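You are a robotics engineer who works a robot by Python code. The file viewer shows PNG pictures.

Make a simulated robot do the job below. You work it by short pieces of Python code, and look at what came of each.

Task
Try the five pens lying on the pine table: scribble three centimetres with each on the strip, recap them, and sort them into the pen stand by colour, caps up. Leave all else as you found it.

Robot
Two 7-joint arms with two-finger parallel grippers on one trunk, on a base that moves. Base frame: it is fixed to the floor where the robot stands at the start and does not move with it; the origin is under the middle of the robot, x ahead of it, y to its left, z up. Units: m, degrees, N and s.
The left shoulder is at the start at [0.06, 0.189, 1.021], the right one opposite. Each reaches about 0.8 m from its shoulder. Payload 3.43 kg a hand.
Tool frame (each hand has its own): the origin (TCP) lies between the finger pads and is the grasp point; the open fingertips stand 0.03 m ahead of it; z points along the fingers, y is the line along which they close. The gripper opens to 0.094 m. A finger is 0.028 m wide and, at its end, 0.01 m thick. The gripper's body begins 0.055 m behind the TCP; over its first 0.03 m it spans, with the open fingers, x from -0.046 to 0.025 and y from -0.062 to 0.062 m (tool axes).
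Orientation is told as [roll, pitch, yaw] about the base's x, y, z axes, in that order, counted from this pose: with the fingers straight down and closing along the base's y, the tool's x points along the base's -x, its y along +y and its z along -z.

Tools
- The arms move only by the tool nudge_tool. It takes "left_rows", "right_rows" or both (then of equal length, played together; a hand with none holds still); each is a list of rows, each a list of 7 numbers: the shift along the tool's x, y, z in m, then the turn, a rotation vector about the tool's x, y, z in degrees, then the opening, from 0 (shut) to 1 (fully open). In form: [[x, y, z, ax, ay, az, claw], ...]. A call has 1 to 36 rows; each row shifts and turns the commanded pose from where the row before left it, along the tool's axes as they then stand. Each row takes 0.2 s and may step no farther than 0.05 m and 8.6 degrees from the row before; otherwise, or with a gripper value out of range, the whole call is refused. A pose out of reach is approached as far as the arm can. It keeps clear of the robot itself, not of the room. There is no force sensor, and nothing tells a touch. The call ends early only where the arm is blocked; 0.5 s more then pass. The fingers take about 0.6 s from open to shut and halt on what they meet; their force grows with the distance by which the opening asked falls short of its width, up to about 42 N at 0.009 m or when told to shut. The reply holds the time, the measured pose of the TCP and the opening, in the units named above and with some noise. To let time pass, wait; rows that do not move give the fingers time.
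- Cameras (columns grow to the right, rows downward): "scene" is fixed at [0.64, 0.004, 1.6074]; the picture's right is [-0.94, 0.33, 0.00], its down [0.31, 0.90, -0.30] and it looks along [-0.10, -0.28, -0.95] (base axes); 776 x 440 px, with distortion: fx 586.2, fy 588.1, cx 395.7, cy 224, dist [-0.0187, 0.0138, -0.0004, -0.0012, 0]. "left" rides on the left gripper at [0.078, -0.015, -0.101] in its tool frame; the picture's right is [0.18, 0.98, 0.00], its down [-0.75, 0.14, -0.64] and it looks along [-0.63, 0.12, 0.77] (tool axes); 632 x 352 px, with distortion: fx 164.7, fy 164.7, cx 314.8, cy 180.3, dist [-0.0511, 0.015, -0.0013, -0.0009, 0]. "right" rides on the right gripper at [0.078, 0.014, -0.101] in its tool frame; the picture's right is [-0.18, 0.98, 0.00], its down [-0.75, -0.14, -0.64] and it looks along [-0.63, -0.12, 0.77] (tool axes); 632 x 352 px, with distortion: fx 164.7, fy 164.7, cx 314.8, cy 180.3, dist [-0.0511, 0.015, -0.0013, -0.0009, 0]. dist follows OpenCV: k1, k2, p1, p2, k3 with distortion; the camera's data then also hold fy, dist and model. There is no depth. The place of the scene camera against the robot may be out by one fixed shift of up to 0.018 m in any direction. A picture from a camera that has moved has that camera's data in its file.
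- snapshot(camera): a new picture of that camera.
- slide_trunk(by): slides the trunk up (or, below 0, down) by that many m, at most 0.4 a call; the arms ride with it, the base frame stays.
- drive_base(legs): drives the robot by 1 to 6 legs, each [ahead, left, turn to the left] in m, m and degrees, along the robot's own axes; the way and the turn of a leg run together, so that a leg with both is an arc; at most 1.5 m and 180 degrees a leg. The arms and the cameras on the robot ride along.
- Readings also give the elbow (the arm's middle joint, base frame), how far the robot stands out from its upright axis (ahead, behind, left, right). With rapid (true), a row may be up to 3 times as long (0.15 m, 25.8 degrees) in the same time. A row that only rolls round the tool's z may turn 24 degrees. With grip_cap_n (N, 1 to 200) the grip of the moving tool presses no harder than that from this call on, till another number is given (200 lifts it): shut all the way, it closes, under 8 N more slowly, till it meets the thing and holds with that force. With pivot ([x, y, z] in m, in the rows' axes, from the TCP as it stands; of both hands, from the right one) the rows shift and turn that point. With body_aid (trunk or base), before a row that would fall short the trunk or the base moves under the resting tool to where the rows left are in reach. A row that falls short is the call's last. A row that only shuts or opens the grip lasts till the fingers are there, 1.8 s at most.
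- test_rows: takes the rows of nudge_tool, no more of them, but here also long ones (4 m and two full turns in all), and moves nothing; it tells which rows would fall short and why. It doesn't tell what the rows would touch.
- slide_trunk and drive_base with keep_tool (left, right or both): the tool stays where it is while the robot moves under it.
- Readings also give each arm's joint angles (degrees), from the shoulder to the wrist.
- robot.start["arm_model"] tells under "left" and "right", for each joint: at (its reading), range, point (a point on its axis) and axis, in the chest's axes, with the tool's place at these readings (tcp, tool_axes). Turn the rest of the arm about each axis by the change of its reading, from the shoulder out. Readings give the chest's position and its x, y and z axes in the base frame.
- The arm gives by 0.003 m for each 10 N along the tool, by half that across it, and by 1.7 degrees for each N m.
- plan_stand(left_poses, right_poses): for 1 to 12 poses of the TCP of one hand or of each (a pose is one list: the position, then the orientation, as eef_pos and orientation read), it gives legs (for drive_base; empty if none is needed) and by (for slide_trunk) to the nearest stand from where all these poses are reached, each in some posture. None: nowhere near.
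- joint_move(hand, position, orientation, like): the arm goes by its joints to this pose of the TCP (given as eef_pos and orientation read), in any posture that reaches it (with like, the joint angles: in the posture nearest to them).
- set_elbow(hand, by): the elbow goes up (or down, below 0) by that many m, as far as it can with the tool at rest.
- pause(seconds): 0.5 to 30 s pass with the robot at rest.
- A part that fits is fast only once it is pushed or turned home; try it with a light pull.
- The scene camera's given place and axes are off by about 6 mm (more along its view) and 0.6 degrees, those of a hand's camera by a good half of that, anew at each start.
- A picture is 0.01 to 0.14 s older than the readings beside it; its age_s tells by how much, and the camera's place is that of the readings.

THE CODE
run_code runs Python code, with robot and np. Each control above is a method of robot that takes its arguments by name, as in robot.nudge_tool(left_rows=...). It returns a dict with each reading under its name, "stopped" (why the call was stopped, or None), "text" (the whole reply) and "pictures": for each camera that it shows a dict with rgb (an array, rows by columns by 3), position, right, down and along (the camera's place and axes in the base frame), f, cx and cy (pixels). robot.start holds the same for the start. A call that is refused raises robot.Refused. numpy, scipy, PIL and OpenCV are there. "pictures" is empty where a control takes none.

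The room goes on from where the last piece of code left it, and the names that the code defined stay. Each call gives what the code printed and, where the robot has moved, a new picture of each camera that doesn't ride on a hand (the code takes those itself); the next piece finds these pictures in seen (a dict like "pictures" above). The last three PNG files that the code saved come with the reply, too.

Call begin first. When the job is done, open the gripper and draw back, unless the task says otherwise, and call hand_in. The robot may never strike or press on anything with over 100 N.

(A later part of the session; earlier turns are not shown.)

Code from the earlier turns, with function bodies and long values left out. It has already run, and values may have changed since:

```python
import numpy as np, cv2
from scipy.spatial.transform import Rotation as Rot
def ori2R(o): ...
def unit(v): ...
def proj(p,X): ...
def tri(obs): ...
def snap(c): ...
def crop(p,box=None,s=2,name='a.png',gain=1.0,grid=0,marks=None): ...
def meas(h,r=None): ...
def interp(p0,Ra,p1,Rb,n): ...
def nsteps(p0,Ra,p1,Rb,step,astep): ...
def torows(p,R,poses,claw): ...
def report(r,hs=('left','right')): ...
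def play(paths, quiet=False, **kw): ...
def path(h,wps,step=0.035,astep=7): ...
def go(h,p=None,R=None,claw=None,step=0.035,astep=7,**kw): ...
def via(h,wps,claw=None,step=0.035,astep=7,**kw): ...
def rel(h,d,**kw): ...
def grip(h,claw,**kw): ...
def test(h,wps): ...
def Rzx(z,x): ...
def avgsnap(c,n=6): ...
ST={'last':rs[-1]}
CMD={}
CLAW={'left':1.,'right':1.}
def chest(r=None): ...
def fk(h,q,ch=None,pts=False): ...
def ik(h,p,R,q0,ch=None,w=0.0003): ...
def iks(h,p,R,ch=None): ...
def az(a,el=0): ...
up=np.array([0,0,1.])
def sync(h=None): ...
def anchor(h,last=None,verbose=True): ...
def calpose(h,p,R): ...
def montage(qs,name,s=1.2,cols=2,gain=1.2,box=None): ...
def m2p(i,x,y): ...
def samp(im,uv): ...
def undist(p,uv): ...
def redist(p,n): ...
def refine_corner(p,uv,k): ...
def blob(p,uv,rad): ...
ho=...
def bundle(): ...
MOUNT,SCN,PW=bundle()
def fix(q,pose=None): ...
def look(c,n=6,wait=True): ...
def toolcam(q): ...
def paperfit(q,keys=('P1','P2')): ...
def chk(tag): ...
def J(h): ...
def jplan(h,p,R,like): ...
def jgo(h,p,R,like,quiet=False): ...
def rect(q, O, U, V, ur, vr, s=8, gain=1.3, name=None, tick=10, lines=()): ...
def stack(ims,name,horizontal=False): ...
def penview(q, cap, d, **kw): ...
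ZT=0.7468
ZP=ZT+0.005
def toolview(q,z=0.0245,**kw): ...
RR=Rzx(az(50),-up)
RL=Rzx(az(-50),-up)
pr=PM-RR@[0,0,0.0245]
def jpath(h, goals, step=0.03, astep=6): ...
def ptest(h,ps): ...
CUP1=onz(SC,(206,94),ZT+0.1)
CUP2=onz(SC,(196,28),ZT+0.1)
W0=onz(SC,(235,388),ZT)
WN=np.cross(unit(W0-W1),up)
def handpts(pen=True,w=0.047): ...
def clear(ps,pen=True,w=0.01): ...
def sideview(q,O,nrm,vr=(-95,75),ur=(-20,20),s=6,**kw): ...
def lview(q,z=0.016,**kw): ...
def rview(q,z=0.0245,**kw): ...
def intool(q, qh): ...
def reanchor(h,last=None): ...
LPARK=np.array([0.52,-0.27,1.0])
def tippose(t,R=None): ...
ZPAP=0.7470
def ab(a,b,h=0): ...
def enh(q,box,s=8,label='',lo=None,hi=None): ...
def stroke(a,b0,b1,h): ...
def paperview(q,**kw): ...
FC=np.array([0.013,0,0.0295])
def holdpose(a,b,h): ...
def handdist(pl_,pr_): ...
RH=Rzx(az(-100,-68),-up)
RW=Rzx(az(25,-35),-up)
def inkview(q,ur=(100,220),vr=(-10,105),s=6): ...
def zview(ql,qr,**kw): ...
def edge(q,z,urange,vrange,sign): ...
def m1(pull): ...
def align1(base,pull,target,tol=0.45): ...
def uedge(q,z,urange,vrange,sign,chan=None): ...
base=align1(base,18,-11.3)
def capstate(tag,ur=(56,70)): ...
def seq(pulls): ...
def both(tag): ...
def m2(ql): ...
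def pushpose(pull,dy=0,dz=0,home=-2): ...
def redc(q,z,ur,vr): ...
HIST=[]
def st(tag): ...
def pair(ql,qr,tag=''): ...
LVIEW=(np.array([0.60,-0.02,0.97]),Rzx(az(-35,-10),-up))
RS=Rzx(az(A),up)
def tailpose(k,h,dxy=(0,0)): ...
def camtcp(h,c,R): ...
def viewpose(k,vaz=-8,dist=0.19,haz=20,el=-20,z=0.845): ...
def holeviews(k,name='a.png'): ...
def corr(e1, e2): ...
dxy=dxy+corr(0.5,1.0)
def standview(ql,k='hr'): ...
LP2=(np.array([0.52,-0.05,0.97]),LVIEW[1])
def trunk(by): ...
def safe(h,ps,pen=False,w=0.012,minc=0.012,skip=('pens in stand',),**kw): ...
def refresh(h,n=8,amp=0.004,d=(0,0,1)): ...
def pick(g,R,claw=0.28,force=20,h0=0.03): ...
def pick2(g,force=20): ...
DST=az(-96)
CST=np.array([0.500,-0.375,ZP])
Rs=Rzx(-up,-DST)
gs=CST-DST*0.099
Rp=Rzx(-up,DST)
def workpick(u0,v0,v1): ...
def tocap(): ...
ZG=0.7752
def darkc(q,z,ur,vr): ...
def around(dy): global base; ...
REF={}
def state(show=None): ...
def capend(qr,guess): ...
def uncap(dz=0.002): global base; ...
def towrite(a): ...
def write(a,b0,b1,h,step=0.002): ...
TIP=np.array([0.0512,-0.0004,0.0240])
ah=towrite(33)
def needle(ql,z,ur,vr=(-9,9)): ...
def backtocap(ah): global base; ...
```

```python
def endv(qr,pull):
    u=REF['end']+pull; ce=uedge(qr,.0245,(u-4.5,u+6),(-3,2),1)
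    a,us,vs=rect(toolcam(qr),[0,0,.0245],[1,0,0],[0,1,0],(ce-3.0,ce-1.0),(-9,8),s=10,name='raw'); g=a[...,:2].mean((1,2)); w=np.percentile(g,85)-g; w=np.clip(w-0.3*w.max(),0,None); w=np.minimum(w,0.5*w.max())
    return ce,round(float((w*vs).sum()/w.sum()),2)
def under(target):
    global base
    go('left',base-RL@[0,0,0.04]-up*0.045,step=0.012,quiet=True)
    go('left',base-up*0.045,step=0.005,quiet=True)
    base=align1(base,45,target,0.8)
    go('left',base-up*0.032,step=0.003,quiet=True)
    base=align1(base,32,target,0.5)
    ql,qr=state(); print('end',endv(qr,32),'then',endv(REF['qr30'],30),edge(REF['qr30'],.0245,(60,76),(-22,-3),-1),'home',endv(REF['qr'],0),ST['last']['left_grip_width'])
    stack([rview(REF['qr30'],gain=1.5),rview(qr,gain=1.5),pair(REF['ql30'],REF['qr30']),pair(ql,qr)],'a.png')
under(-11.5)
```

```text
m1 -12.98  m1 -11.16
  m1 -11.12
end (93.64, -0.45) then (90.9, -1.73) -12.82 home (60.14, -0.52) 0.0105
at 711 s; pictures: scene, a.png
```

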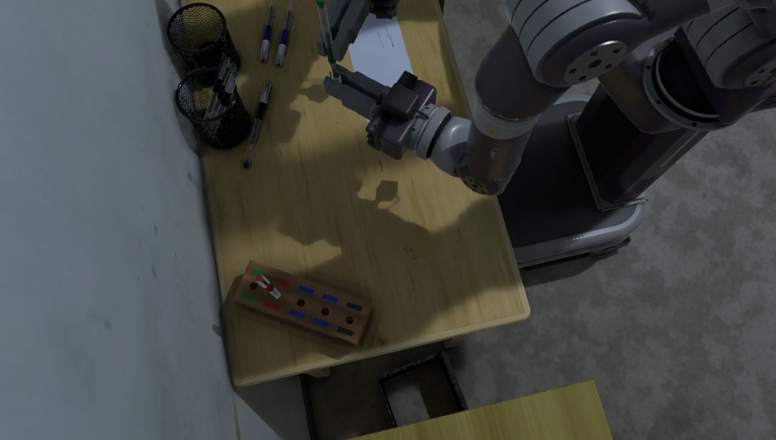

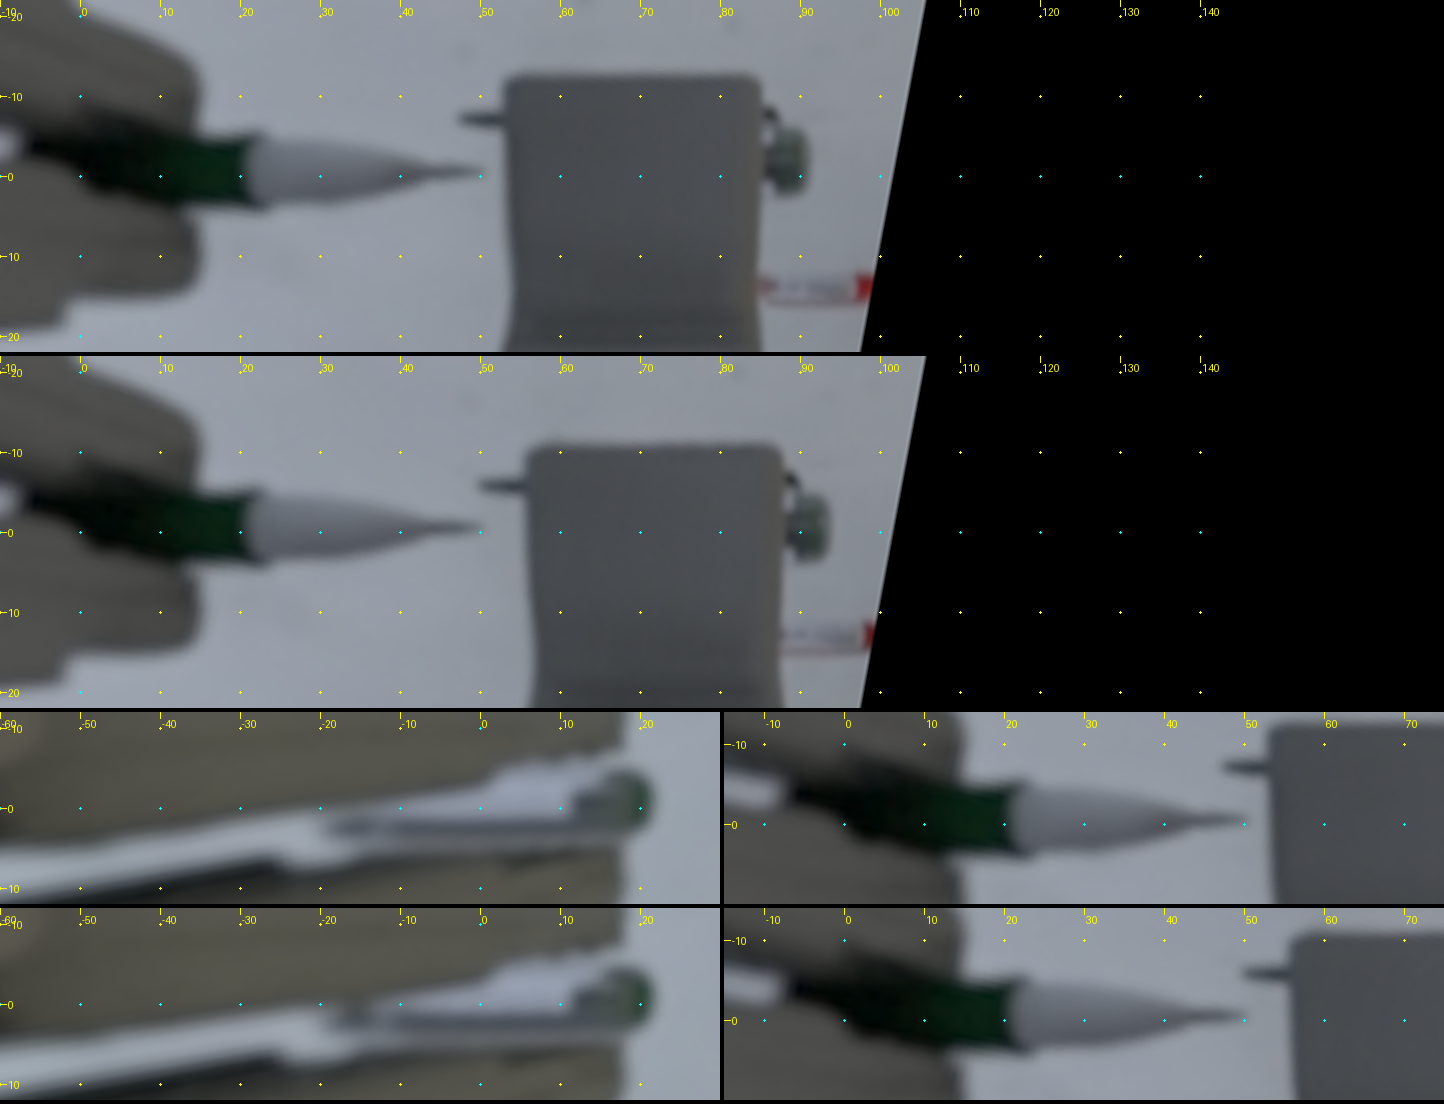

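```python
Rl0=RL
def st2(tag,pull):
    ql,qr=state(); ce,v=endv(qr,max(pull,0)); HIST.append((tag,ql,qr))
    print(tag,'end',ce,'endv',v,'m2',m2(ql),'z',meas('left')[0][2],meas('right')[0][2],'w',ST['last']['left_grip_width']); return ce,v,m2(ql)
def recap(m2t,emax=9):
    global base
    for pull in (18,12,6,3):
        for it in range(3):
            go('left',base-up*pull/1000,RL,step=0.0015,quiet=True); ce,v,m=st2(pull,pull)
            ez=v+0.55; ey=(m-m2t) if pull<=3 else 0
            base=base+[0,0,np.clip(ce-REF['end']-pull,-3,3)*0.0007]
            if abs(ez)<0.5 and abs(ey)<0.45: break
            base=base+RL@[0,np.clip(ey,-1,1)*0.0008,ez*0.0008]
    for e in (0,3,6,emax,3,0,-1,-2,0):
        go('left',*pushpose(-e,0,0,home=0),step=0.001,astep=0.3,quiet=True); st2('push %d'%e,0)
    stack([pair(REF['ql'],REF['qr'],'ref')]+[pair(*HIST[i][1:],HIST[i][0]) for i in (-9,-6,-2)],'a.png')
recap(4.1); print(REF['end'])
```

```text
18 end 79.5 endv -1.56 m2 2.74 z 0.9398 0.9997 w 0.0105
18 end 77.91 endv -0.13 m2 2.64 z 0.9425 0.9997 w 0.0105
12 end 72.67 endv 0.46 m2 3.77 z 0.9469 0.9997 w 0.0105
12 end 72.69 endv 0.46 m2 3.82 z 0.9469 0.9997 w 0.0105
12 end 72.63 endv -0.59 m2 2.4 z 0.9472 0.9997 w 0.0105
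6 end 64.92 endv -1.37 m2 4.32 z 0.9551 0.9997 w 0.0105
6 end 66.0 endv -0.7 m2 3.68 z 0.9535 0.9997 w 0.0105
3 end 63.35 endv -0.4 m2 3.99 z 0.9562 0.9997 w 0.0105
push 0 end 60.38 endv -0.34 m2 3.83 z 0.9595 0.9997 w 0.0105
push 3 end 59.62 endv -0.41 m2 4.26 z 0.962 1.0014 w 0.0105
push 6 end 59.7 endv -0.55 m2 4.18 z 0.9643 1.0021 w 0.0105
push 9 end 59.72 endv -0.68 m2 4.2 z 0.9661 1.0044 w 0.0105
push 3 end 59.73 endv -0.62 m2 4.15 z 0.963 1.0024 w 0.0105
push 0 end 60.14 endv -0.74 m2 4.09 z 0.9609 1.0011 w 0.0105
push -1 end 60.09 endv -0.81 m2 4.09 z 0.9607 0.9989 w 0.0105
push -2 end 60.1 endv -0.86 m2 4.11 z 0.9578 0.9985 w 0.0105
push 0 end 60.1 endv -0.76 m2 4.11 z 0.9594 1.0001 w 0.0105
60.14
at 735 s; pictures: scene, a.png
```

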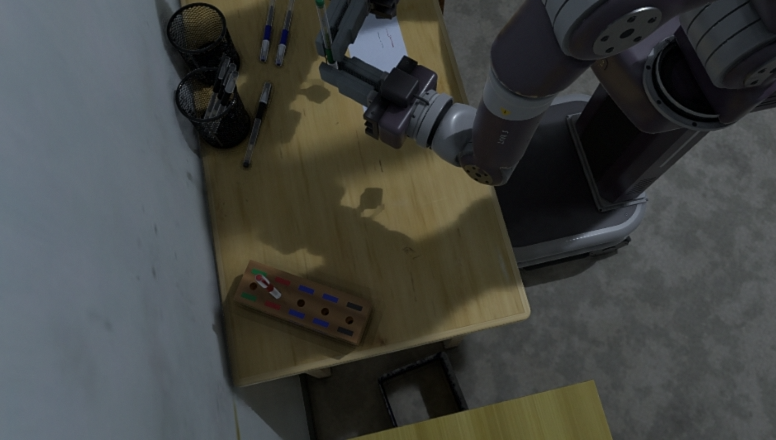

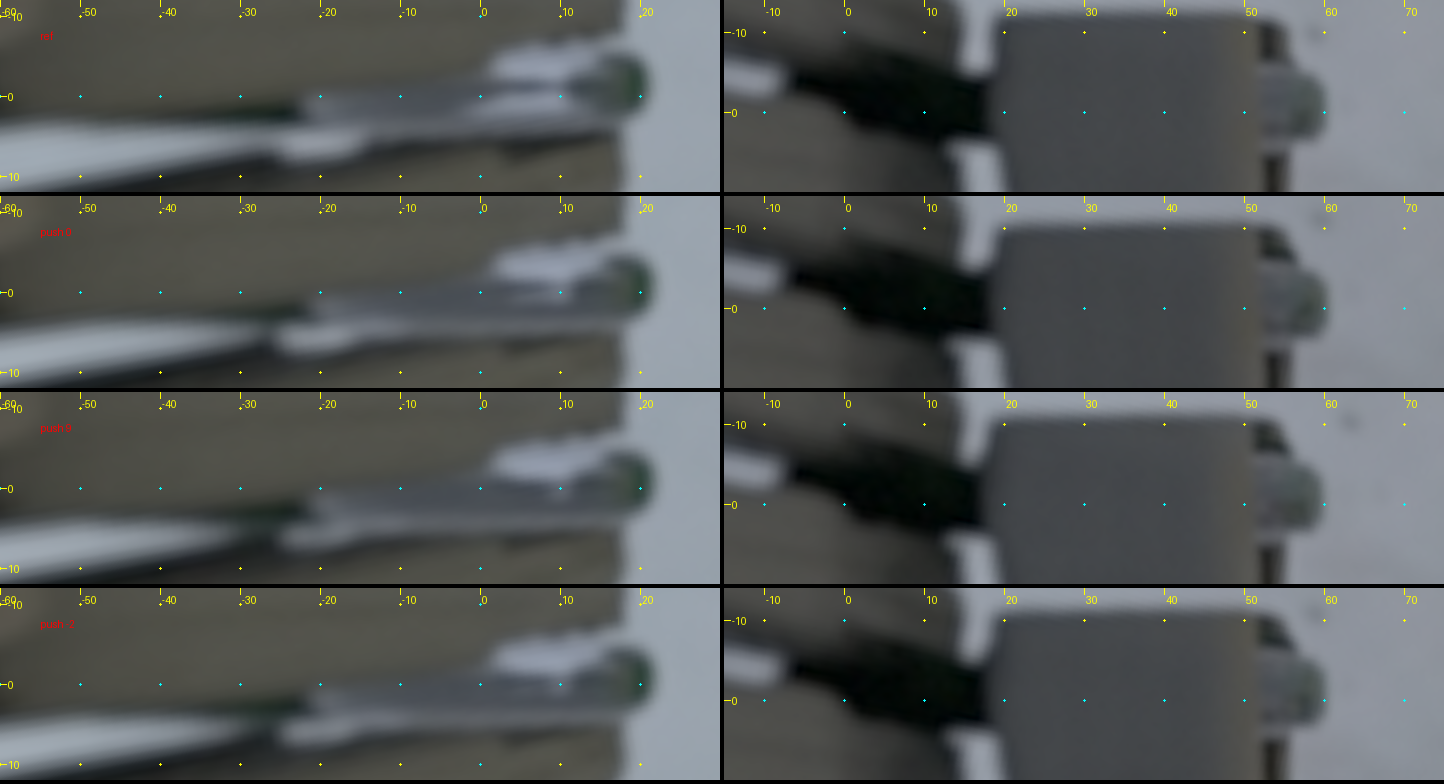

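```python
OCC=['hr']
def clear(ps,pen=True,w=0.01):
    H=handpts(pen,w); X=np.concatenate([p+H@R.T for p,R in ps]); o={}
    o['table']=X[:,2].min()-ZT; o['wall']=-((X-W0)@WN).max()
    def cyl(c,r,top): return np.hypot(np.maximum(np.hypot(*(X[:,:2]-c[:2]).T)-r,0),np.maximum(X[:,2]-top,0)).min()
    o['cups']=min(cyl(CUP1,.043,ZT+.10),cyl(CUP2,.043,ZT+.10),cyl(np.array([.73,-.51]),.03,ZT+.14))
    o['stand']=min(cyl(PW[k],.035,ZT+.045) for k in ho); o['pens in stand']=min(cyl(PW[k],.008,ZT+.162) for k in OCC)
    return {k:round(float(v),3) for k,v in o.items()}
def letgo():
    grip('left',0.35,grip_cap_n=200,quiet=True)
    go('left',CMD['left'][0]-RL@[0,0,0.045],step=0.006,quiet=True)
    ql=look('left',10); qr=look('right',10); print('end',capend(qr,60))
    stack([zview(ql,qr),rview(qr,gain=1.5)],'c.png')
def tostand(k):
    global dxy
    safe('left',path('left',[(LPARK,None),([0.52,-0.05,1.06],LVIEW[1])]),skip=())
    go('right',CMD['right'][0]+[-0.02,0,0.09],quiet=True)
    trunk(1.005-chest()[0][2])
    p0=CMD['right'][0]; R0_=CMD['right'][1]
    wps=[(p0,R0_@Rot.from_euler('z',-a,degrees=True).as_matrix()) for a in (80,150)]+[(np.array([0.63,-0.34,1.0]),RS),(tailpose(k,70)-RS@[0,0,0.05],RS),(tailpose(k,40),RS)]
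    safe('right',path('right',wps,astep=8),pen=True,skip=())
    refresh('right',6,0.003)
    dxy=np.zeros(2); go('right',tailpose(k,10),RS,step=0.005)
    vp=viewpose(k); CLAW['left']=0.02
    safe('left',path('left',[(vp[0]+[-0.08,0.05,0.05],vp[1]),vp]),w=0.001,skip=())
    holeviews(k)
letgo(); TAIL=np.array([-0.089,0,0.026]); tostand('hg')
```

```text
end 60.12
every row is in reach {'table': 0.122, 'wall': 0.252, 'cups': 0.213, 'stand': 0.172, 'pens in stand': 0.206} hands 0.048
L [ 0.5181 -0.0503  1.0601] [-1.4, -79.9, -33.9] w 0.0331 err mm [-1.9 -0.3  0.1] deg [-0.1  0.2 -0.3] J [67.6, 8.8, 47.0, 94.8, -100.9, -84.6, 29.5]
chest 1.0982 -> [0.1123, -0.4123, 1.0047]
L [ 0.5158 -0.0498  0.9666] [-1.0, -79.9, -34.1] w 0.0331 err mm [-4.2  0.2 -0.2] deg [-0.1  0.2 -0.1] J [67.6, 7.3, 49.2, 93.2, -100.9, -84.7, 30.3]
R [ 0.5562 -0.4292  0.9972] [129.1, -89.7, -78.8] w 0.0095 err mm [ 1.9 -0.4  0.4] deg [0.3 0.1 0.3] J [-9.9, 13.2, 30.7, 121.1, -47.3, -79.9, 11.2]
every row is in reach {'table': 0.084, 'wall': 0.035, 'cups': 0.041, 'stand': 0.039, 'pens in stand': 0.006} hands 0.234
Traceback (most recent call last):
  File "code82", line 28, in <module>
    letgo(); TAIL=np.array([-0.089,0,0.026]); tostand('hg')
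                                              ~~~~~~~^^^^^^
  File "code82", line 22, in tostand
    safe('right',path('right',wps,astep=8),pen=True,skip=())
    ~~~~^^^^^^^^^^^^^^^^^^^^^^^^^^^^^^^^^^^^^^^^^^^^^^^^^^^^
  File "code67", line 6, in safe
    assert t_.startswith('every row') and all(v>=minc for k,v in c_.items() if k not in skip), 'not safe'
           ^^^^^^^^^^^^^^^^^^^^^^^^^^^^^^^^^^^^^^^^^^^^^^^^^^^^^^^^^^^^^^^^^^^^^^^^^^^^^^^^^^
AssertionError: not safe
at 744 s; pictures: scene, c.png
```

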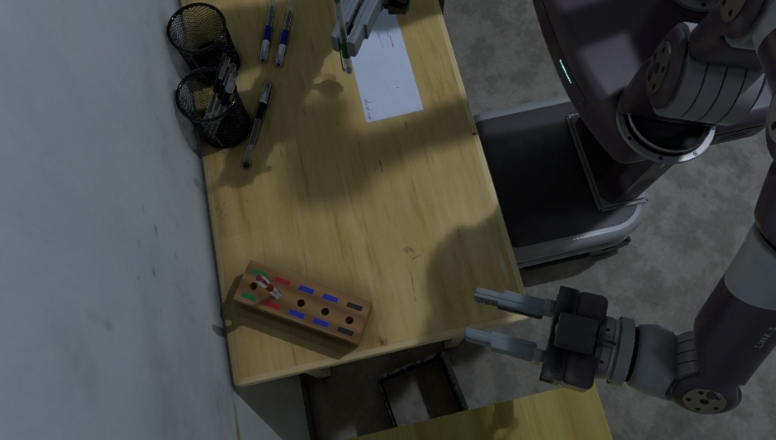

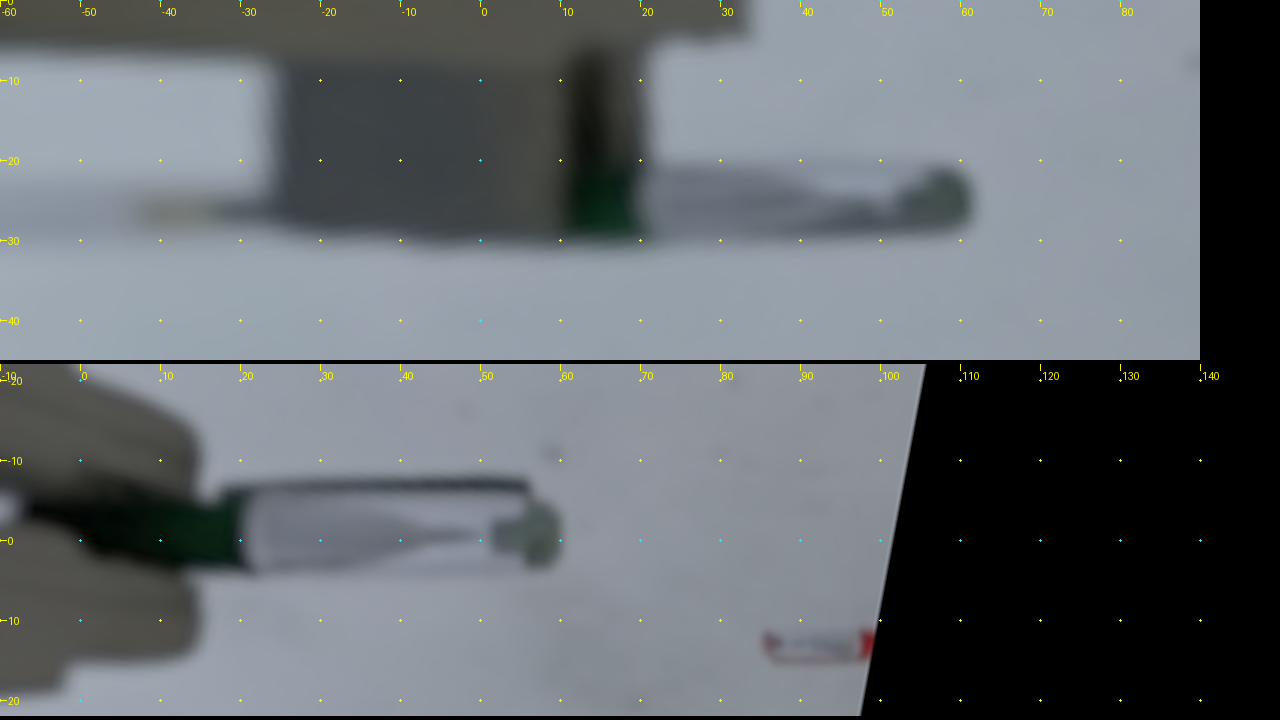

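```python
def tostand2(k):
    global dxy
    p0=CMD['right'][0]; R0_=CMD['right'][1]
    wps=[(p0,R0_@Rot.from_euler('z',-a,degrees=True).as_matrix()) for a in (80,150)]+[(np.array([0.63,-0.34,1.0]),RS),(tailpose(k,70)-RS@[0,0,0.05],RS),(tailpose(k,40),RS)]
    safe('right',path('right',wps,astep=8),pen=True,w=0.005,minc=0.01,skip=())
    refresh('right',6,0.003)
    dxy=np.zeros(2); go('right',tailpose(k,10),RS,step=0.005)
    vp=viewpose(k); CLAW['left']=0.02
    safe('left',path('left',[(vp[0]+[-0.08,0.05,0.05],vp[1]),vp]),w=0.001,skip=())
    holeviews(k)
def tostand(k):
    safe('left',path('left',[(LPARK,None),([0.52,-0.05,1.06],LVIEW[1])]),skip=())
    go('right',CMD['right'][0]+[-0.02,0,0.09],quiet=True)
    trunk(1.005-chest()[0][2]); tostand2(k)
tostand2('hg')
```

```text
every row is in reach {'table': 0.084, 'wall': 0.036, 'cups': 0.041, 'stand': 0.039, 'pens in stand': 0.013} hands 0.234
R [ 0.7728 -0.2428  0.9192] [-142.3, 89.7, 95.9] w 0.0095 err mm [ 1.9  0.4 -1.4] deg [0.3 0.  0.2] J [-26.3, 65.4, 20.8, 38.8, -53.4, -49.9, -138.7]
anchor right 6 mm [ 2.84 -1.34  1.11] sd [0.35 0.95 0.41] deg [0.293 0.119 0.233]
R [ 0.7708 -0.2425  0.8925] [142.3, 89.7, 19.9] w 0.0095 err mm [-0.1  0.7  1.9] deg [ 0.1 -0.3 -0.4] J [-26.5, 68.6, 21.6, 36.7, -51.4, -50.7, -141.6]
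every row is in reach {'table': 0.066, 'wall': 0.108, 'cups': 0.256, 'stand': 0.057, 'pens in stand': 0.052} hands 0.053
L [ 0.7046 -0.1401  0.8832] [-0.6, -69.7, 20.6] w 0.0025 err mm [-1.9  1.1  0.4] deg [-0.3  0.2  0. ] J [10.1, 14.9, 55.2, 88.5, 19.8, -49.5, -7.3]
at 762 s; pictures: scene, a.png
```

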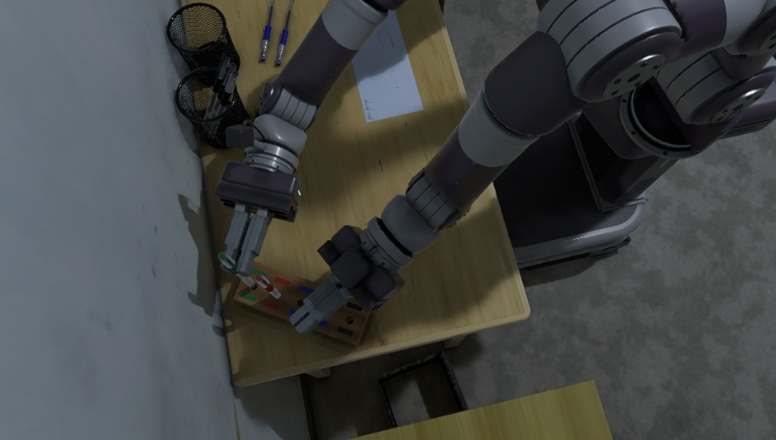

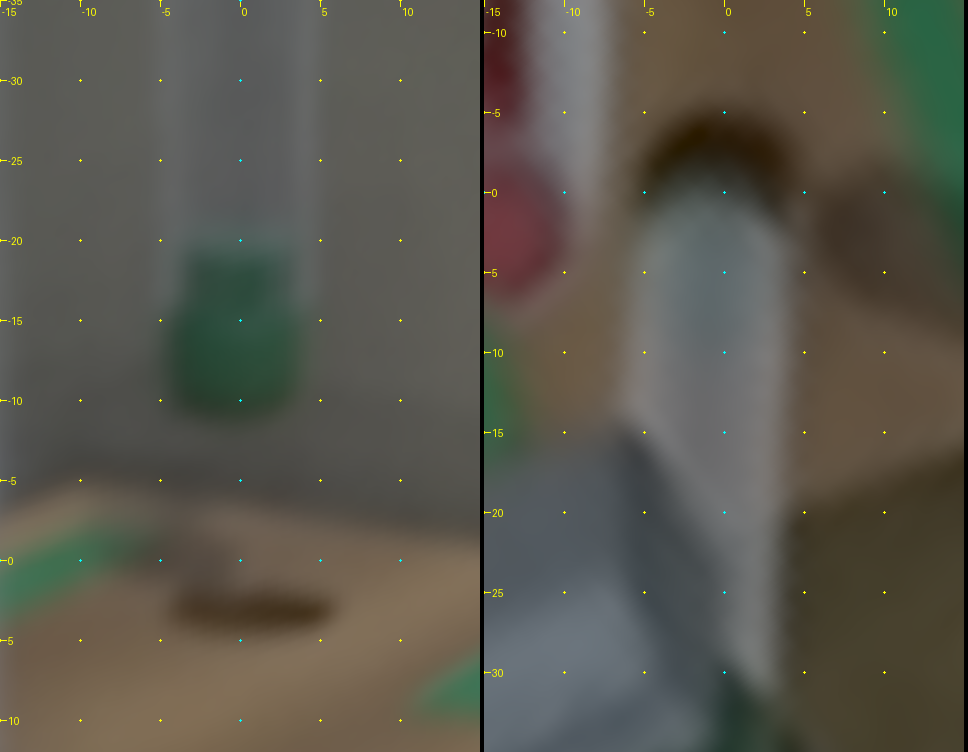

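```python
dxy=dxy+corr(-1.2,-0.4); go('right',tailpose('hg',0,dxy),step=0.0015); holeviews('hg')
```

```text
R [ 0.7718 -0.2446  0.8826] [122.9, 89.8, 0.6] w 0.0095 err mm [-0.5 -0.   2. ] deg [ 0.  -0.2 -0.3] J [-26.4, 73.5, 20.2, 33.8, -51.2, -51.1, -142.1]
at 764 s; pictures: scene, a.png
```

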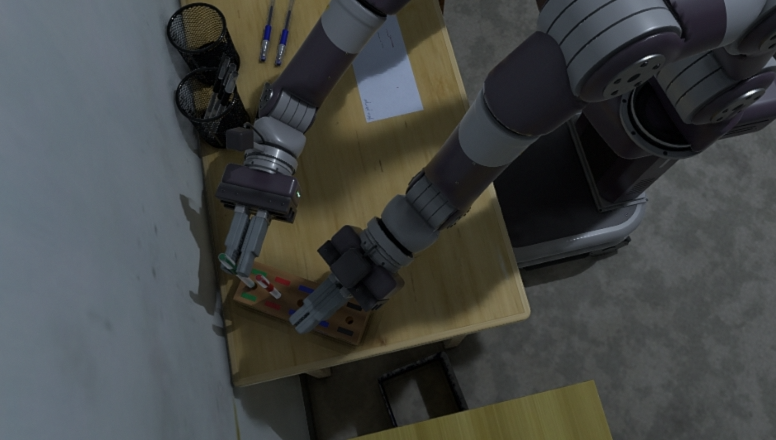

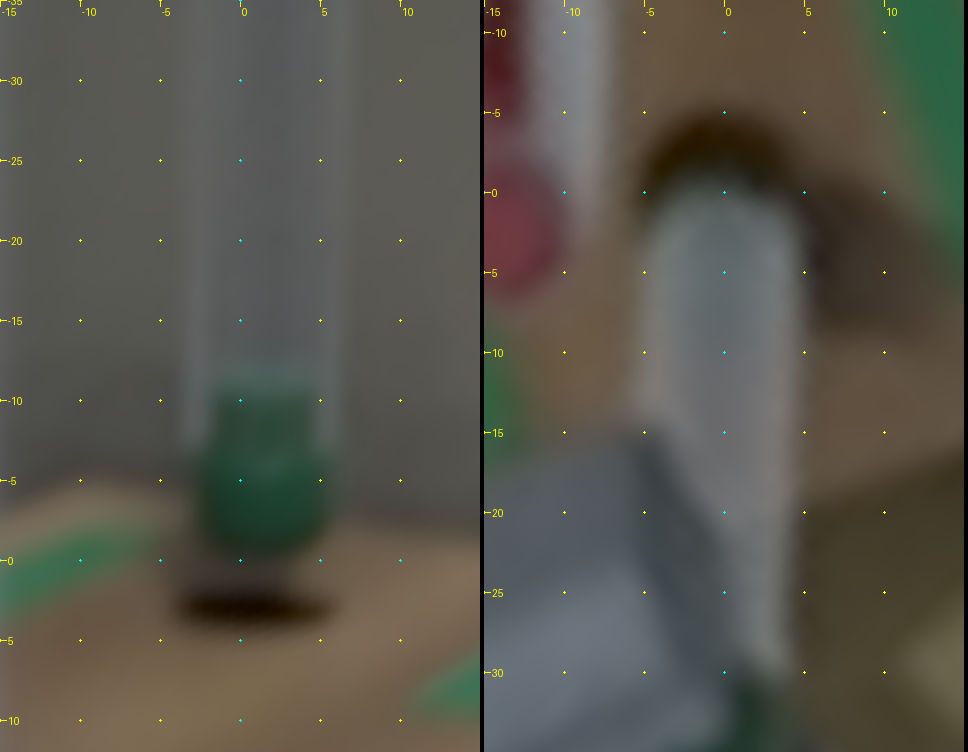

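```python
dxy=dxy+corr(0.4,0.3); go('right',tailpose('hg',-8,dxy),step=0.001); holeviews('hg')
qr=look('right'); print('end',capend(qr,60))
```

```text
R [ 0.7686 -0.2434  0.8735] [116.4, 89.8, -5.9] w 0.0095 err mm [-3.   0.7  0.9] deg [-0.  -0.2 -0.3] J [-26.5, 74.5, 20.4, 33.2, -50.7, -51.4, -142.8]
end 60.26
at 767 s; pictures: scene, a.png
```

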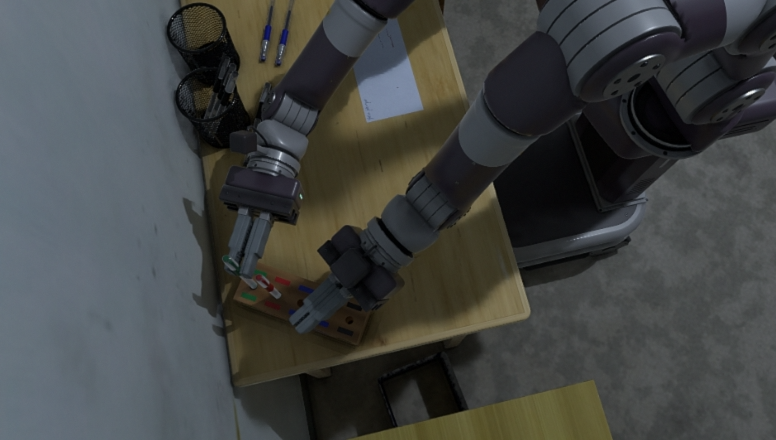

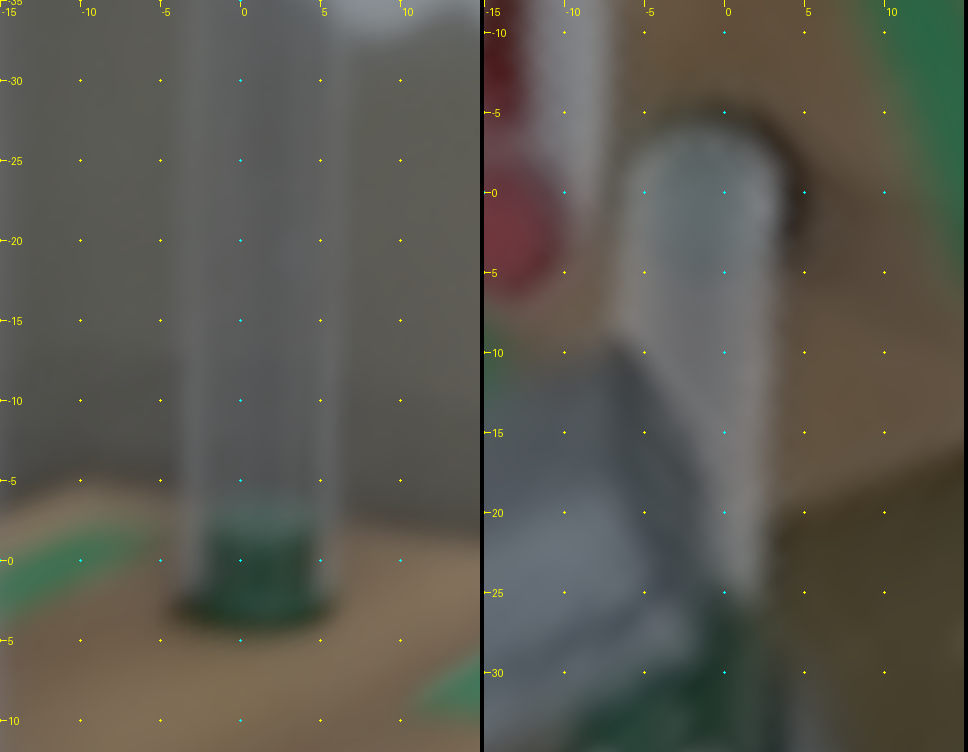

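```python
def seat(k,hend):
    go('right',tailpose(k,hend,dxy),step=0.002)
    ql=look('left',10); im1=standview(ql,k)
    grip('right',0.18); ql=look('left',10); im2=standview(ql,k)
    go('right',CMD['right'][0]-RS@[0,0,0.03],step=0.005,quiet=True); ql=look('left',10)
    stack([im1,im2,standview(ql,k)],'b.png',True)
    OCC.append(k)
    go('left',CMD['left'][0]+[-0.10,0.03,0.03],quiet=True); go('left',*LP2,quiet=True)
    safe('right',path('right',[(CMD['right'][0]-RS@[0,0,0.04]+[0,0,0.03],None),([0.62,-0.38,0.95],None)]),skip=())
    trunk(1.097-chest()[0][2])
dxy=dxy+corr(0.6,-1.0); seat('hg',-32)
ps=jpath('right',[[-18,12,50,100,0,-65,-40],[-8,10,28,112,0,20,-10],([0.56,-0.70,0.88],ori2R([0,0,-7]),[10,30,25,90,0,35,-10])]); safe('right',ps)
```

```text
R [ 0.7711 -0.2448  0.8498] [122.6, 89.9, 0.4] w 0.0095 err mm [-1.4 -1.2  1.2] deg [ 0.  -0.1 -0.2] J [-26.4, 80.7, 17.7, 29.5, -51.0, -51.3, -142.4]
R [ 0.7714 -0.2431  0.8495] [98.5, 89.9, -23.8] w 0.0174 err mm [-1.1  0.5  0.9] deg [-0.  -0.1 -0.3] J [-26.5, 80.7, 17.7, 29.5, -51.0, -51.2, -142.3]
every row is in reach {'table': 0.067, 'wall': 0.055, 'cups': 0.026, 'stand': 0.06, 'pens in stand': 0.042} hands 0.265
R [ 0.6172 -0.3778  0.9504] [58.4, 89.8, -63.9] w 0.0174 err mm [-2.8  2.2  0.4] deg [-0.2 -0.1 -0.3] J [-14.9, 17.7, 55.3, 81.1, -51.8, -73.3, -160.0]
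chest 1.0152 -> [0.1115, -0.4126, 1.0942]
L [ 0.5164 -0.0503  1.0505] [-1.5, -79.9, -33.2] w 0.0025 err mm [-3.6 -0.3 -1.3] deg [-0.2  0.2  0.3] J [67.7, 9.3, 47.5, 94.8, -100.5, -84.2, 28.5]
R [ 0.6161 -0.3779  1.0322] [79.4, 89.8, -43.1] w 0.0174 err mm [-3.9  2.1  0.4] deg [-0.1 -0.1 -0.5] J [-14.9, 18.1, 54.0, 82.1, -51.8, -73.5, -160.2]
jpath 43 [ 7. 32. 25. 88.  0. 35. -6.] tcp [ 0.513 -0.7    0.88 ] [ 0.656 -0.383  1.036] cam min z 0.949
every row is in reach {'table': 0.103, 'wall': 0.121, 'cups': 0.072, 'stand': 0.276, 'pens in stand': 0.217} hands 0.285
R [ 0.5566 -0.6994  0.8819] [0.1, -0.5, -7.0] w 0.0174 err mm [-3.4  0.6  1.9] deg [ 0.  -0.5  0. ] J [7.0, 43.0, 6.8, 101.1, 0.5, 28.7, -6.4]
at 792 s; pictures: scene, b.png
```

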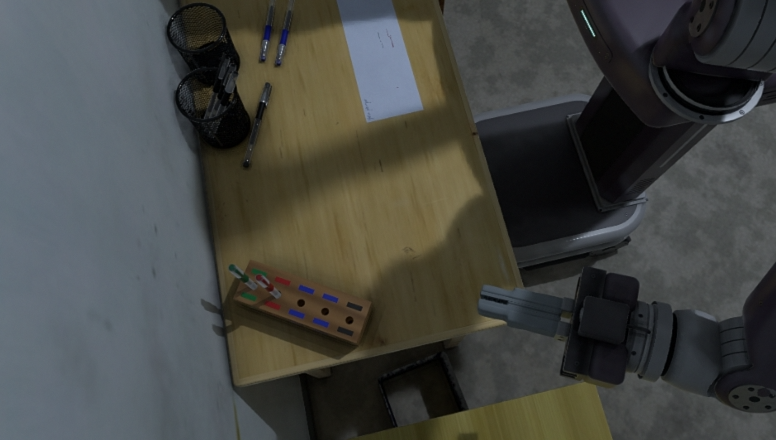

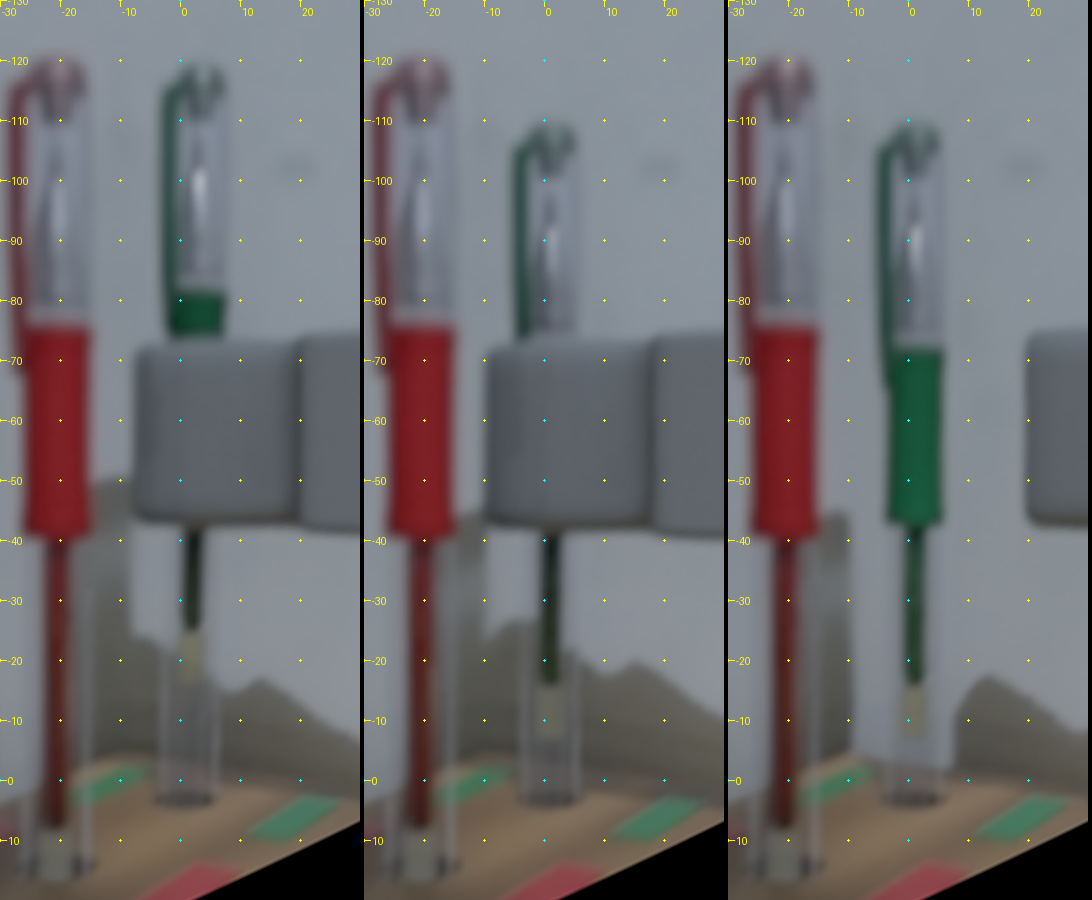

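```python
B2=(np.array([0.5896,-0.7161,ZP]),np.array([0.6576,-0.5729,ZP])); B1=(np.array([0.6187,-0.7364,ZP]),np.array([0.6801,-0.5902,ZP]))
def hover(tail,cap,h=0.82):
    d=unit(cap-tail); g=tail+d*0.052; Rg=Rzx(-up,-d); CLAW['right']=0.24
    safe('right',path('right',[([g[0],g[1],0.87],Rg),([g[0],g[1],h],Rg)]))
    refresh('right',8,0.003); q=look('right'); penview(q,tail+d*0.15,d).save('a.png'); print(clear([(np.array([g[0],g[1],ZG]),Rg)],False))
    rect(q,tail+d*0.15,-d,np.cross(up,d),(-15,165),(-45,45),name='a.png'); return d
d=hover(*B2)
```

```text
every row is in reach {'table': 0.043, 'wall': 0.108, 'cups': 0.046, 'stand': 0.407, 'pens in stand': 0.421} hands 0.526
R [ 0.608  -0.6675  0.8227] [-0.5, 0.0, 64.6] w 0.0222 err mm [-3.9  1.6  2.7] deg [-0.2 -0.5  0. ] J [1.5, 55.1, 7.2, 86.1, 0.0, 31.2, -72.1]
anchor right 8 mm [-3.48  2.51  2.64] sd [0.69 0.76 1.02] deg [-0.252 -0.531  0.001]
{'table': -0.002, 'wall': 0.108, 'cups': 0.036, 'stand': 0.4, 'pens in stand': 0.423}
at 802 s; pictures: scene, a.png
```

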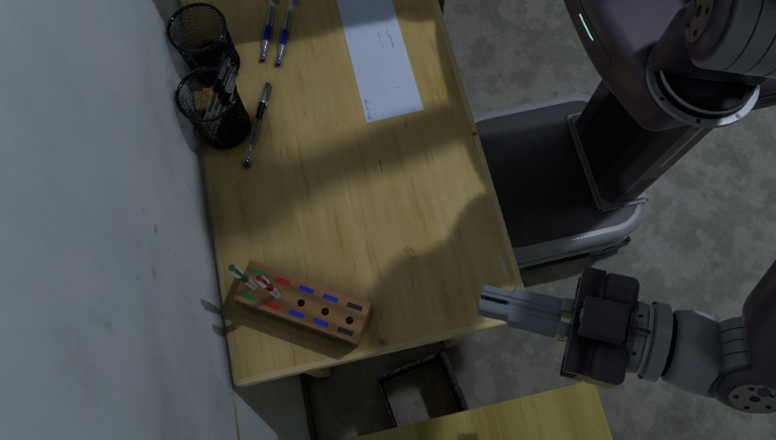

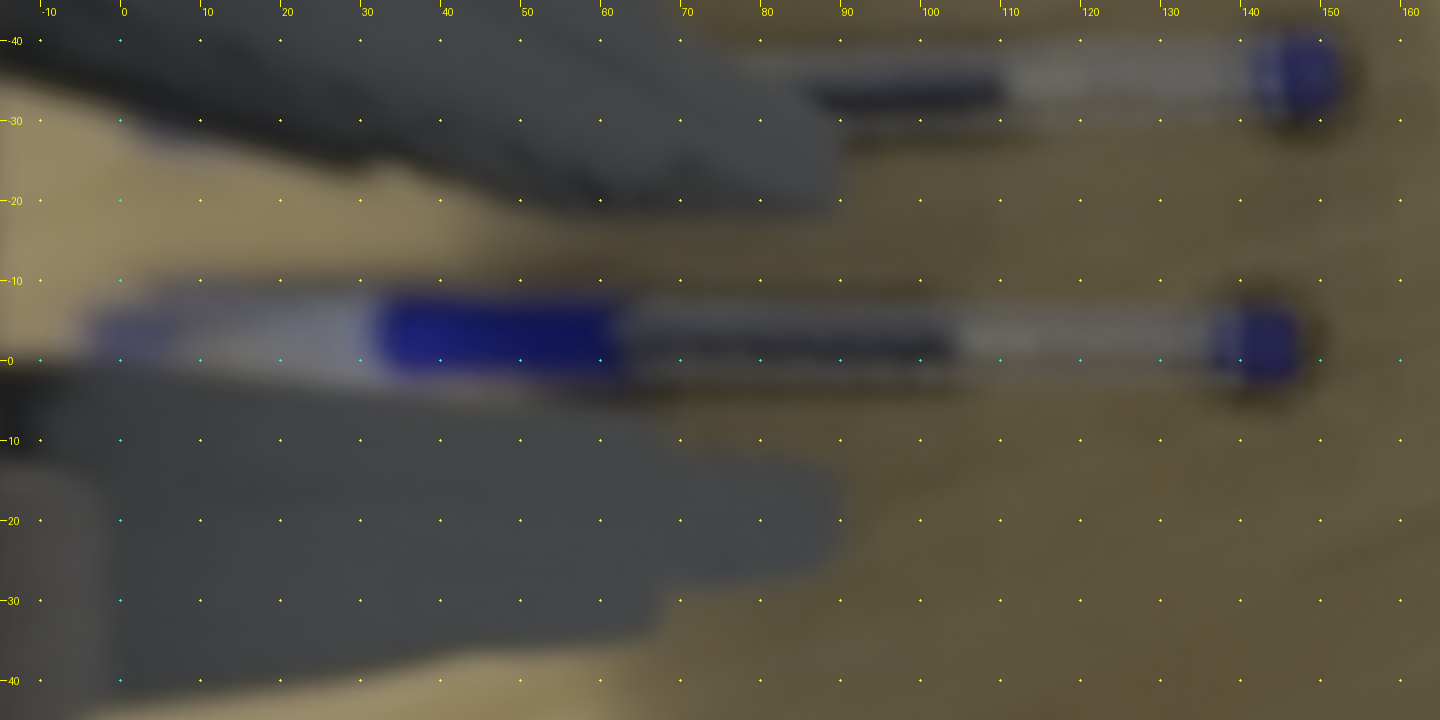

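```python
def stage(tail,d,ut,vt,u2,v2):
    O=tail+d*0.15; n=np.cross(up,d); T=O-d*ut/1000+n*vt/1000; M=O-d*u2/1000+n*v2/1000; d2=unit(M-T); g=T+d2*0.051
    q1=pick(g,Rzx(-up,-d2),claw=0.24,h0=0.025)
    go('right',[g[0],g[1],ZG+0.0008],step=0.002); qa=look('right'); grip('right',0.0,grip_cap_n=20)
    rel('right',[0,0,0.03],step=0.006,quiet=True); qc=look('right'); stack([toolview(q1,z=.0345),toolview(qa),toolview(qc)],'b.png')
    assert 0.006<ST['last']['right_grip_width']<0.012
def laydown(wps):
    ps=path('right',wps+[([gs[0],gs[1],0.83],Rs),([gs[0],gs[1],ZG+0.014],Rs)])
    safe('right',ps,pen=True,minc=0.004,skip=())
    go('right',[gs[0],gs[1],ZG+0.002],step=0.002)
    grip('right',0.22,grip_cap_n=200,quiet=True); rel('right',[0,0,0.05],step=0.008,quiet=True)
    p_=CST-DST*0.075+[0,0,0.06]
    safe('right',path('right',[(p_,Rzx(-up,az(174))),(p_,Rp)],astep=8),skip=()); CLAW['right']=0.5
    refresh('right'); q=look('right'); s=look('scene',6,False)
    stack([penview(q,CST,DST),penview(s,CST,DST)],'a.png')
stage(B2[0],d,147.3,-2.0,45,-3.0)
laydown([([0.54,-0.66,0.86],None),([0.50,-0.55,0.87],Rzx(-up,az(165)))])
```

```text
R [ 0.6149 -0.6701  0.7766] [0.1, 0.1, 64.1] w 0.0222 err mm [ 0.  -1.4  0.6] deg [-0.   0.1  0.1] J [1.6, 61.7, 7.6, 80.2, 0.1, 30.4, -71.8]
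R [ 0.6146 -0.6704  0.7769] [0.1, -0.3, 64.1] w 0.0078 err mm [-0.3 -1.7  0.9] deg [ 0.3 -0.   0.1] J [1.8, 61.7, 7.6, 80.2, 0.7, 30.6, -72.5]
every row is in reach {'table': 0.012, 'wall': 0.13, 'cups': 0.063, 'stand': 0.118, 'pens in stand': 0.183} hands 0.12
R [ 0.5115 -0.2771  0.7917] [-0.2, 0.5, -96.1] w 0.0076 err mm [ 1.2 -0.6  2.5] deg [ 0.5  0.1 -0.1] J [-48.2, 61.8, 8.2, 74.3, 0.9, 35.5, 137.5]
R [ 0.5111 -0.2758  0.7812] [-0.2, 0.5, -96.0] w 0.0076 err mm [0.8 0.7 4. ] deg [0.5 0.1 0. ] J [-48.3, 63.3, 8.5, 73.3, 0.9, 34.7, 137.6]
every row is in reach {'table': 0.035, 'wall': 0.246, 'cups': 0.188, 'stand': 0.143, 'pens in stand': 0.18} hands 0.121
R [ 0.5087 -0.2994  0.8143] [0.2, 0.0, 84.0] w 0.0207 err mm [0.9 1.  2.5] deg [ 0.   0.2 -0. ] J [-46.6, 54.3, 12.5, 78.4, 0.1, 34.7, -43.6]
anchor right 8 mm [1.54 0.81 1.47] sd [0.51 1.06 0.48] deg [ 0.251  0.112 -0.012]
at 832 s; pictures: scene, b.png, a.png
```

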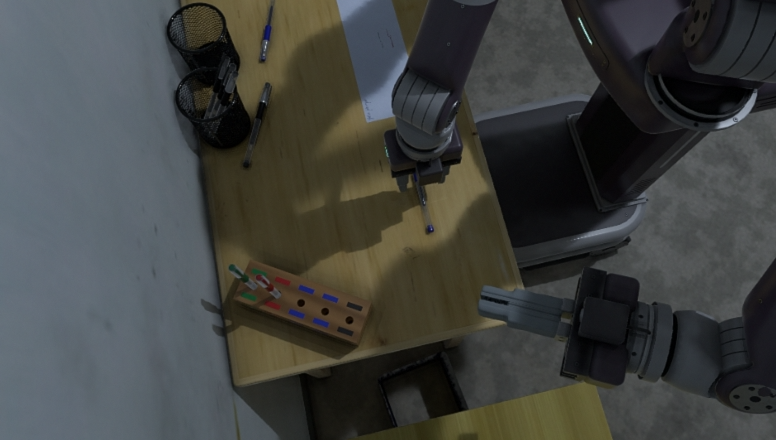

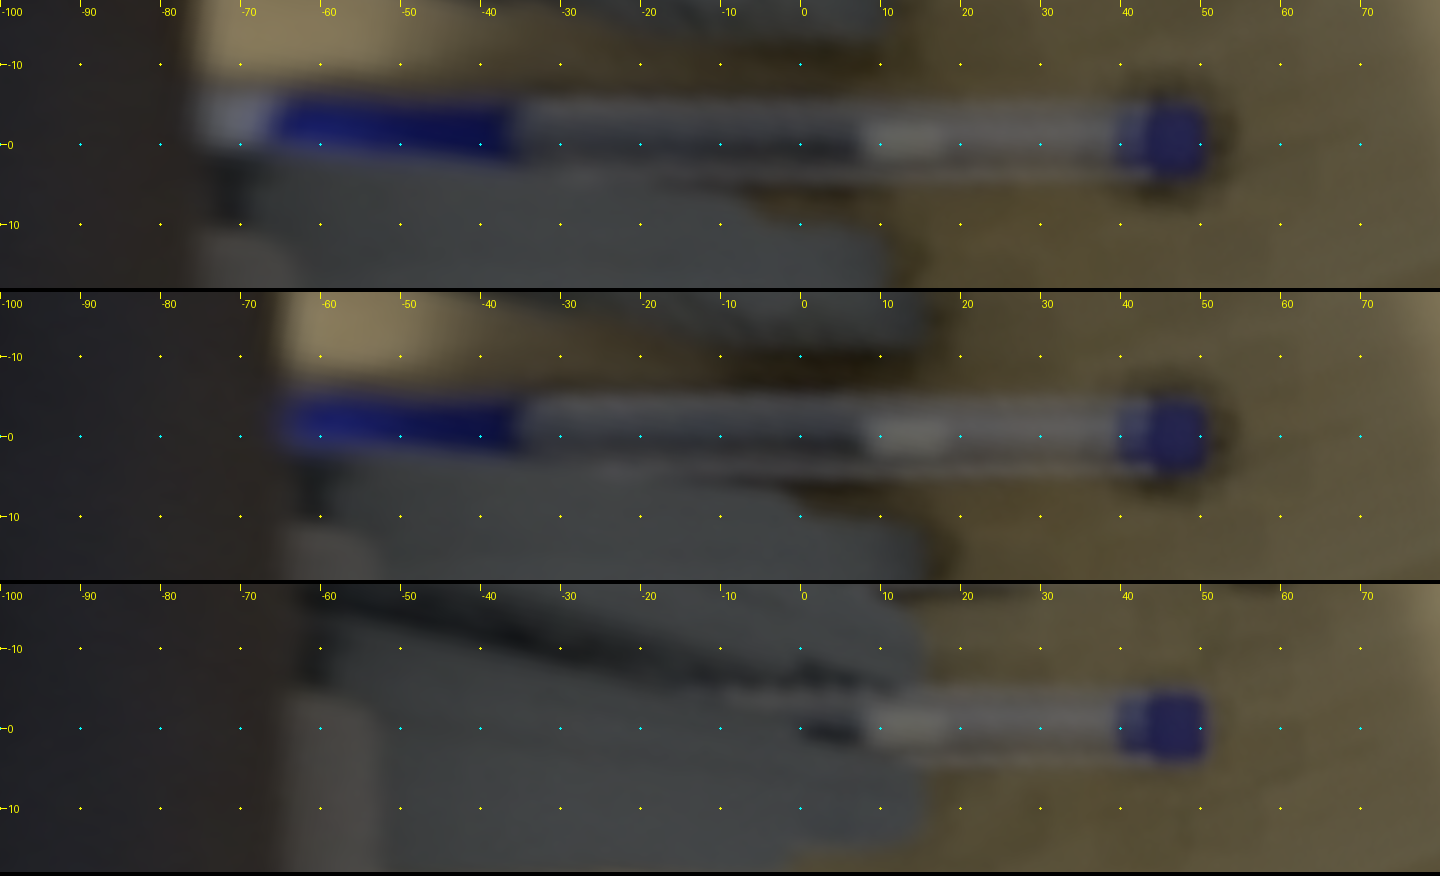

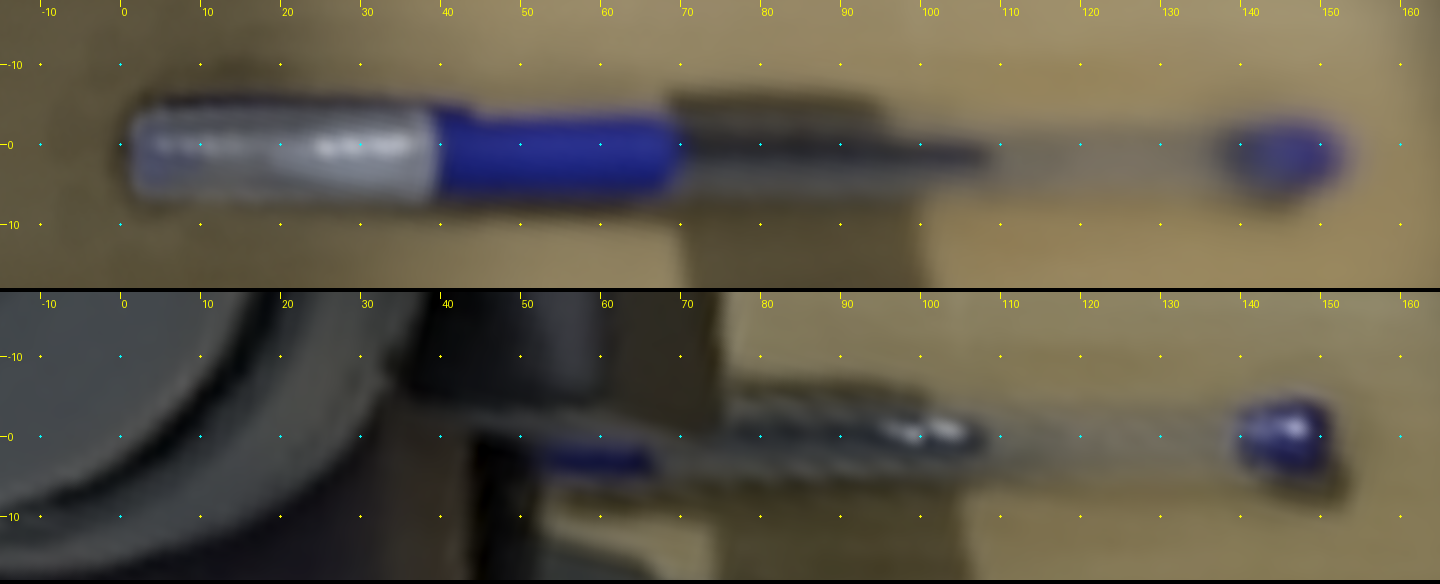

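```python
def workpick(u0,v0,v1):
    n=np.cross(up,DST); c2=CST-DST*u0/1000+n*v0/1000; t2=CST-DST*(u0+150)/1000+n*v1/1000; d2=unit(c2-t2)
    g=c2-d2*0.0615; q1=pick(g,Rzx(-up,d2),claw=0.24,h0=0.02)
    go('right',[g[0],g[1],ZG+0.002],step=0.002,quiet=True); go('right',[g[0],g[1],ZG-0.0005],step=0.001); qa=look('right')
    grip('right',0.0,grip_cap_n=20); grip('right',0.0,grip_cap_n=200)
    rel('right',[0,0,0.03],step=0.006); qc=look('right')
    stack([toolview(q1,z=.0345),toolview(qa),toolview(qc)],'b.png'); return qc
qc=workpick(1.2,1.2,1.0)
assert ST['last']['right_grip_width']>=0.0092
ql,qr=tocap()
```

```text
R [ 0.5072 -0.3123  0.7742] [-0.3, 0.0, 83.9] w 0.0225 err mm [-0.5  0.5 -0.5] deg [-0.  -0.3 -0.2] J [-45.6, 57.8, 15.0, 77.6, -0.1, 29.4, -44.3]
R [ 0.5068 -0.3126  0.7742] [0.2, 0.1, 84.0] w 0.0096 err mm [-0.9  0.2 -0.5] deg [-0.1  0.2 -0.1] J [-45.5, 57.8, 14.9, 77.5, 0.1, 29.8, -44.4]
R [ 0.5068 -0.3126  0.7743] [0.3, 0.2, 84.0] w 0.009 err mm [-0.9  0.2 -0.4] deg [-0.2  0.3 -0.1] J [-45.5, 57.9, 14.8, 77.4, 0.1, 30.0, -44.4]
R [ 0.5071 -0.3138  0.8056] [0.3, 0.2, 84.0] w 0.009 err mm [-0.6 -1.   0.9] deg [-0.2  0.3 -0.1] J [-45.5, 53.4, 14.4, 80.0, 0.1, 32.3, -44.5]
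Traceback (most recent call last):
  File "code89", line 10, in <module>
    assert ST['last']['right_grip_width']>=0.0092
           ^^^^^^^^^^^^^^^^^^^^^^^^^^^^^^^^^^^^^^
AssertionError
at 840 s; pictures: scene, b.png
```

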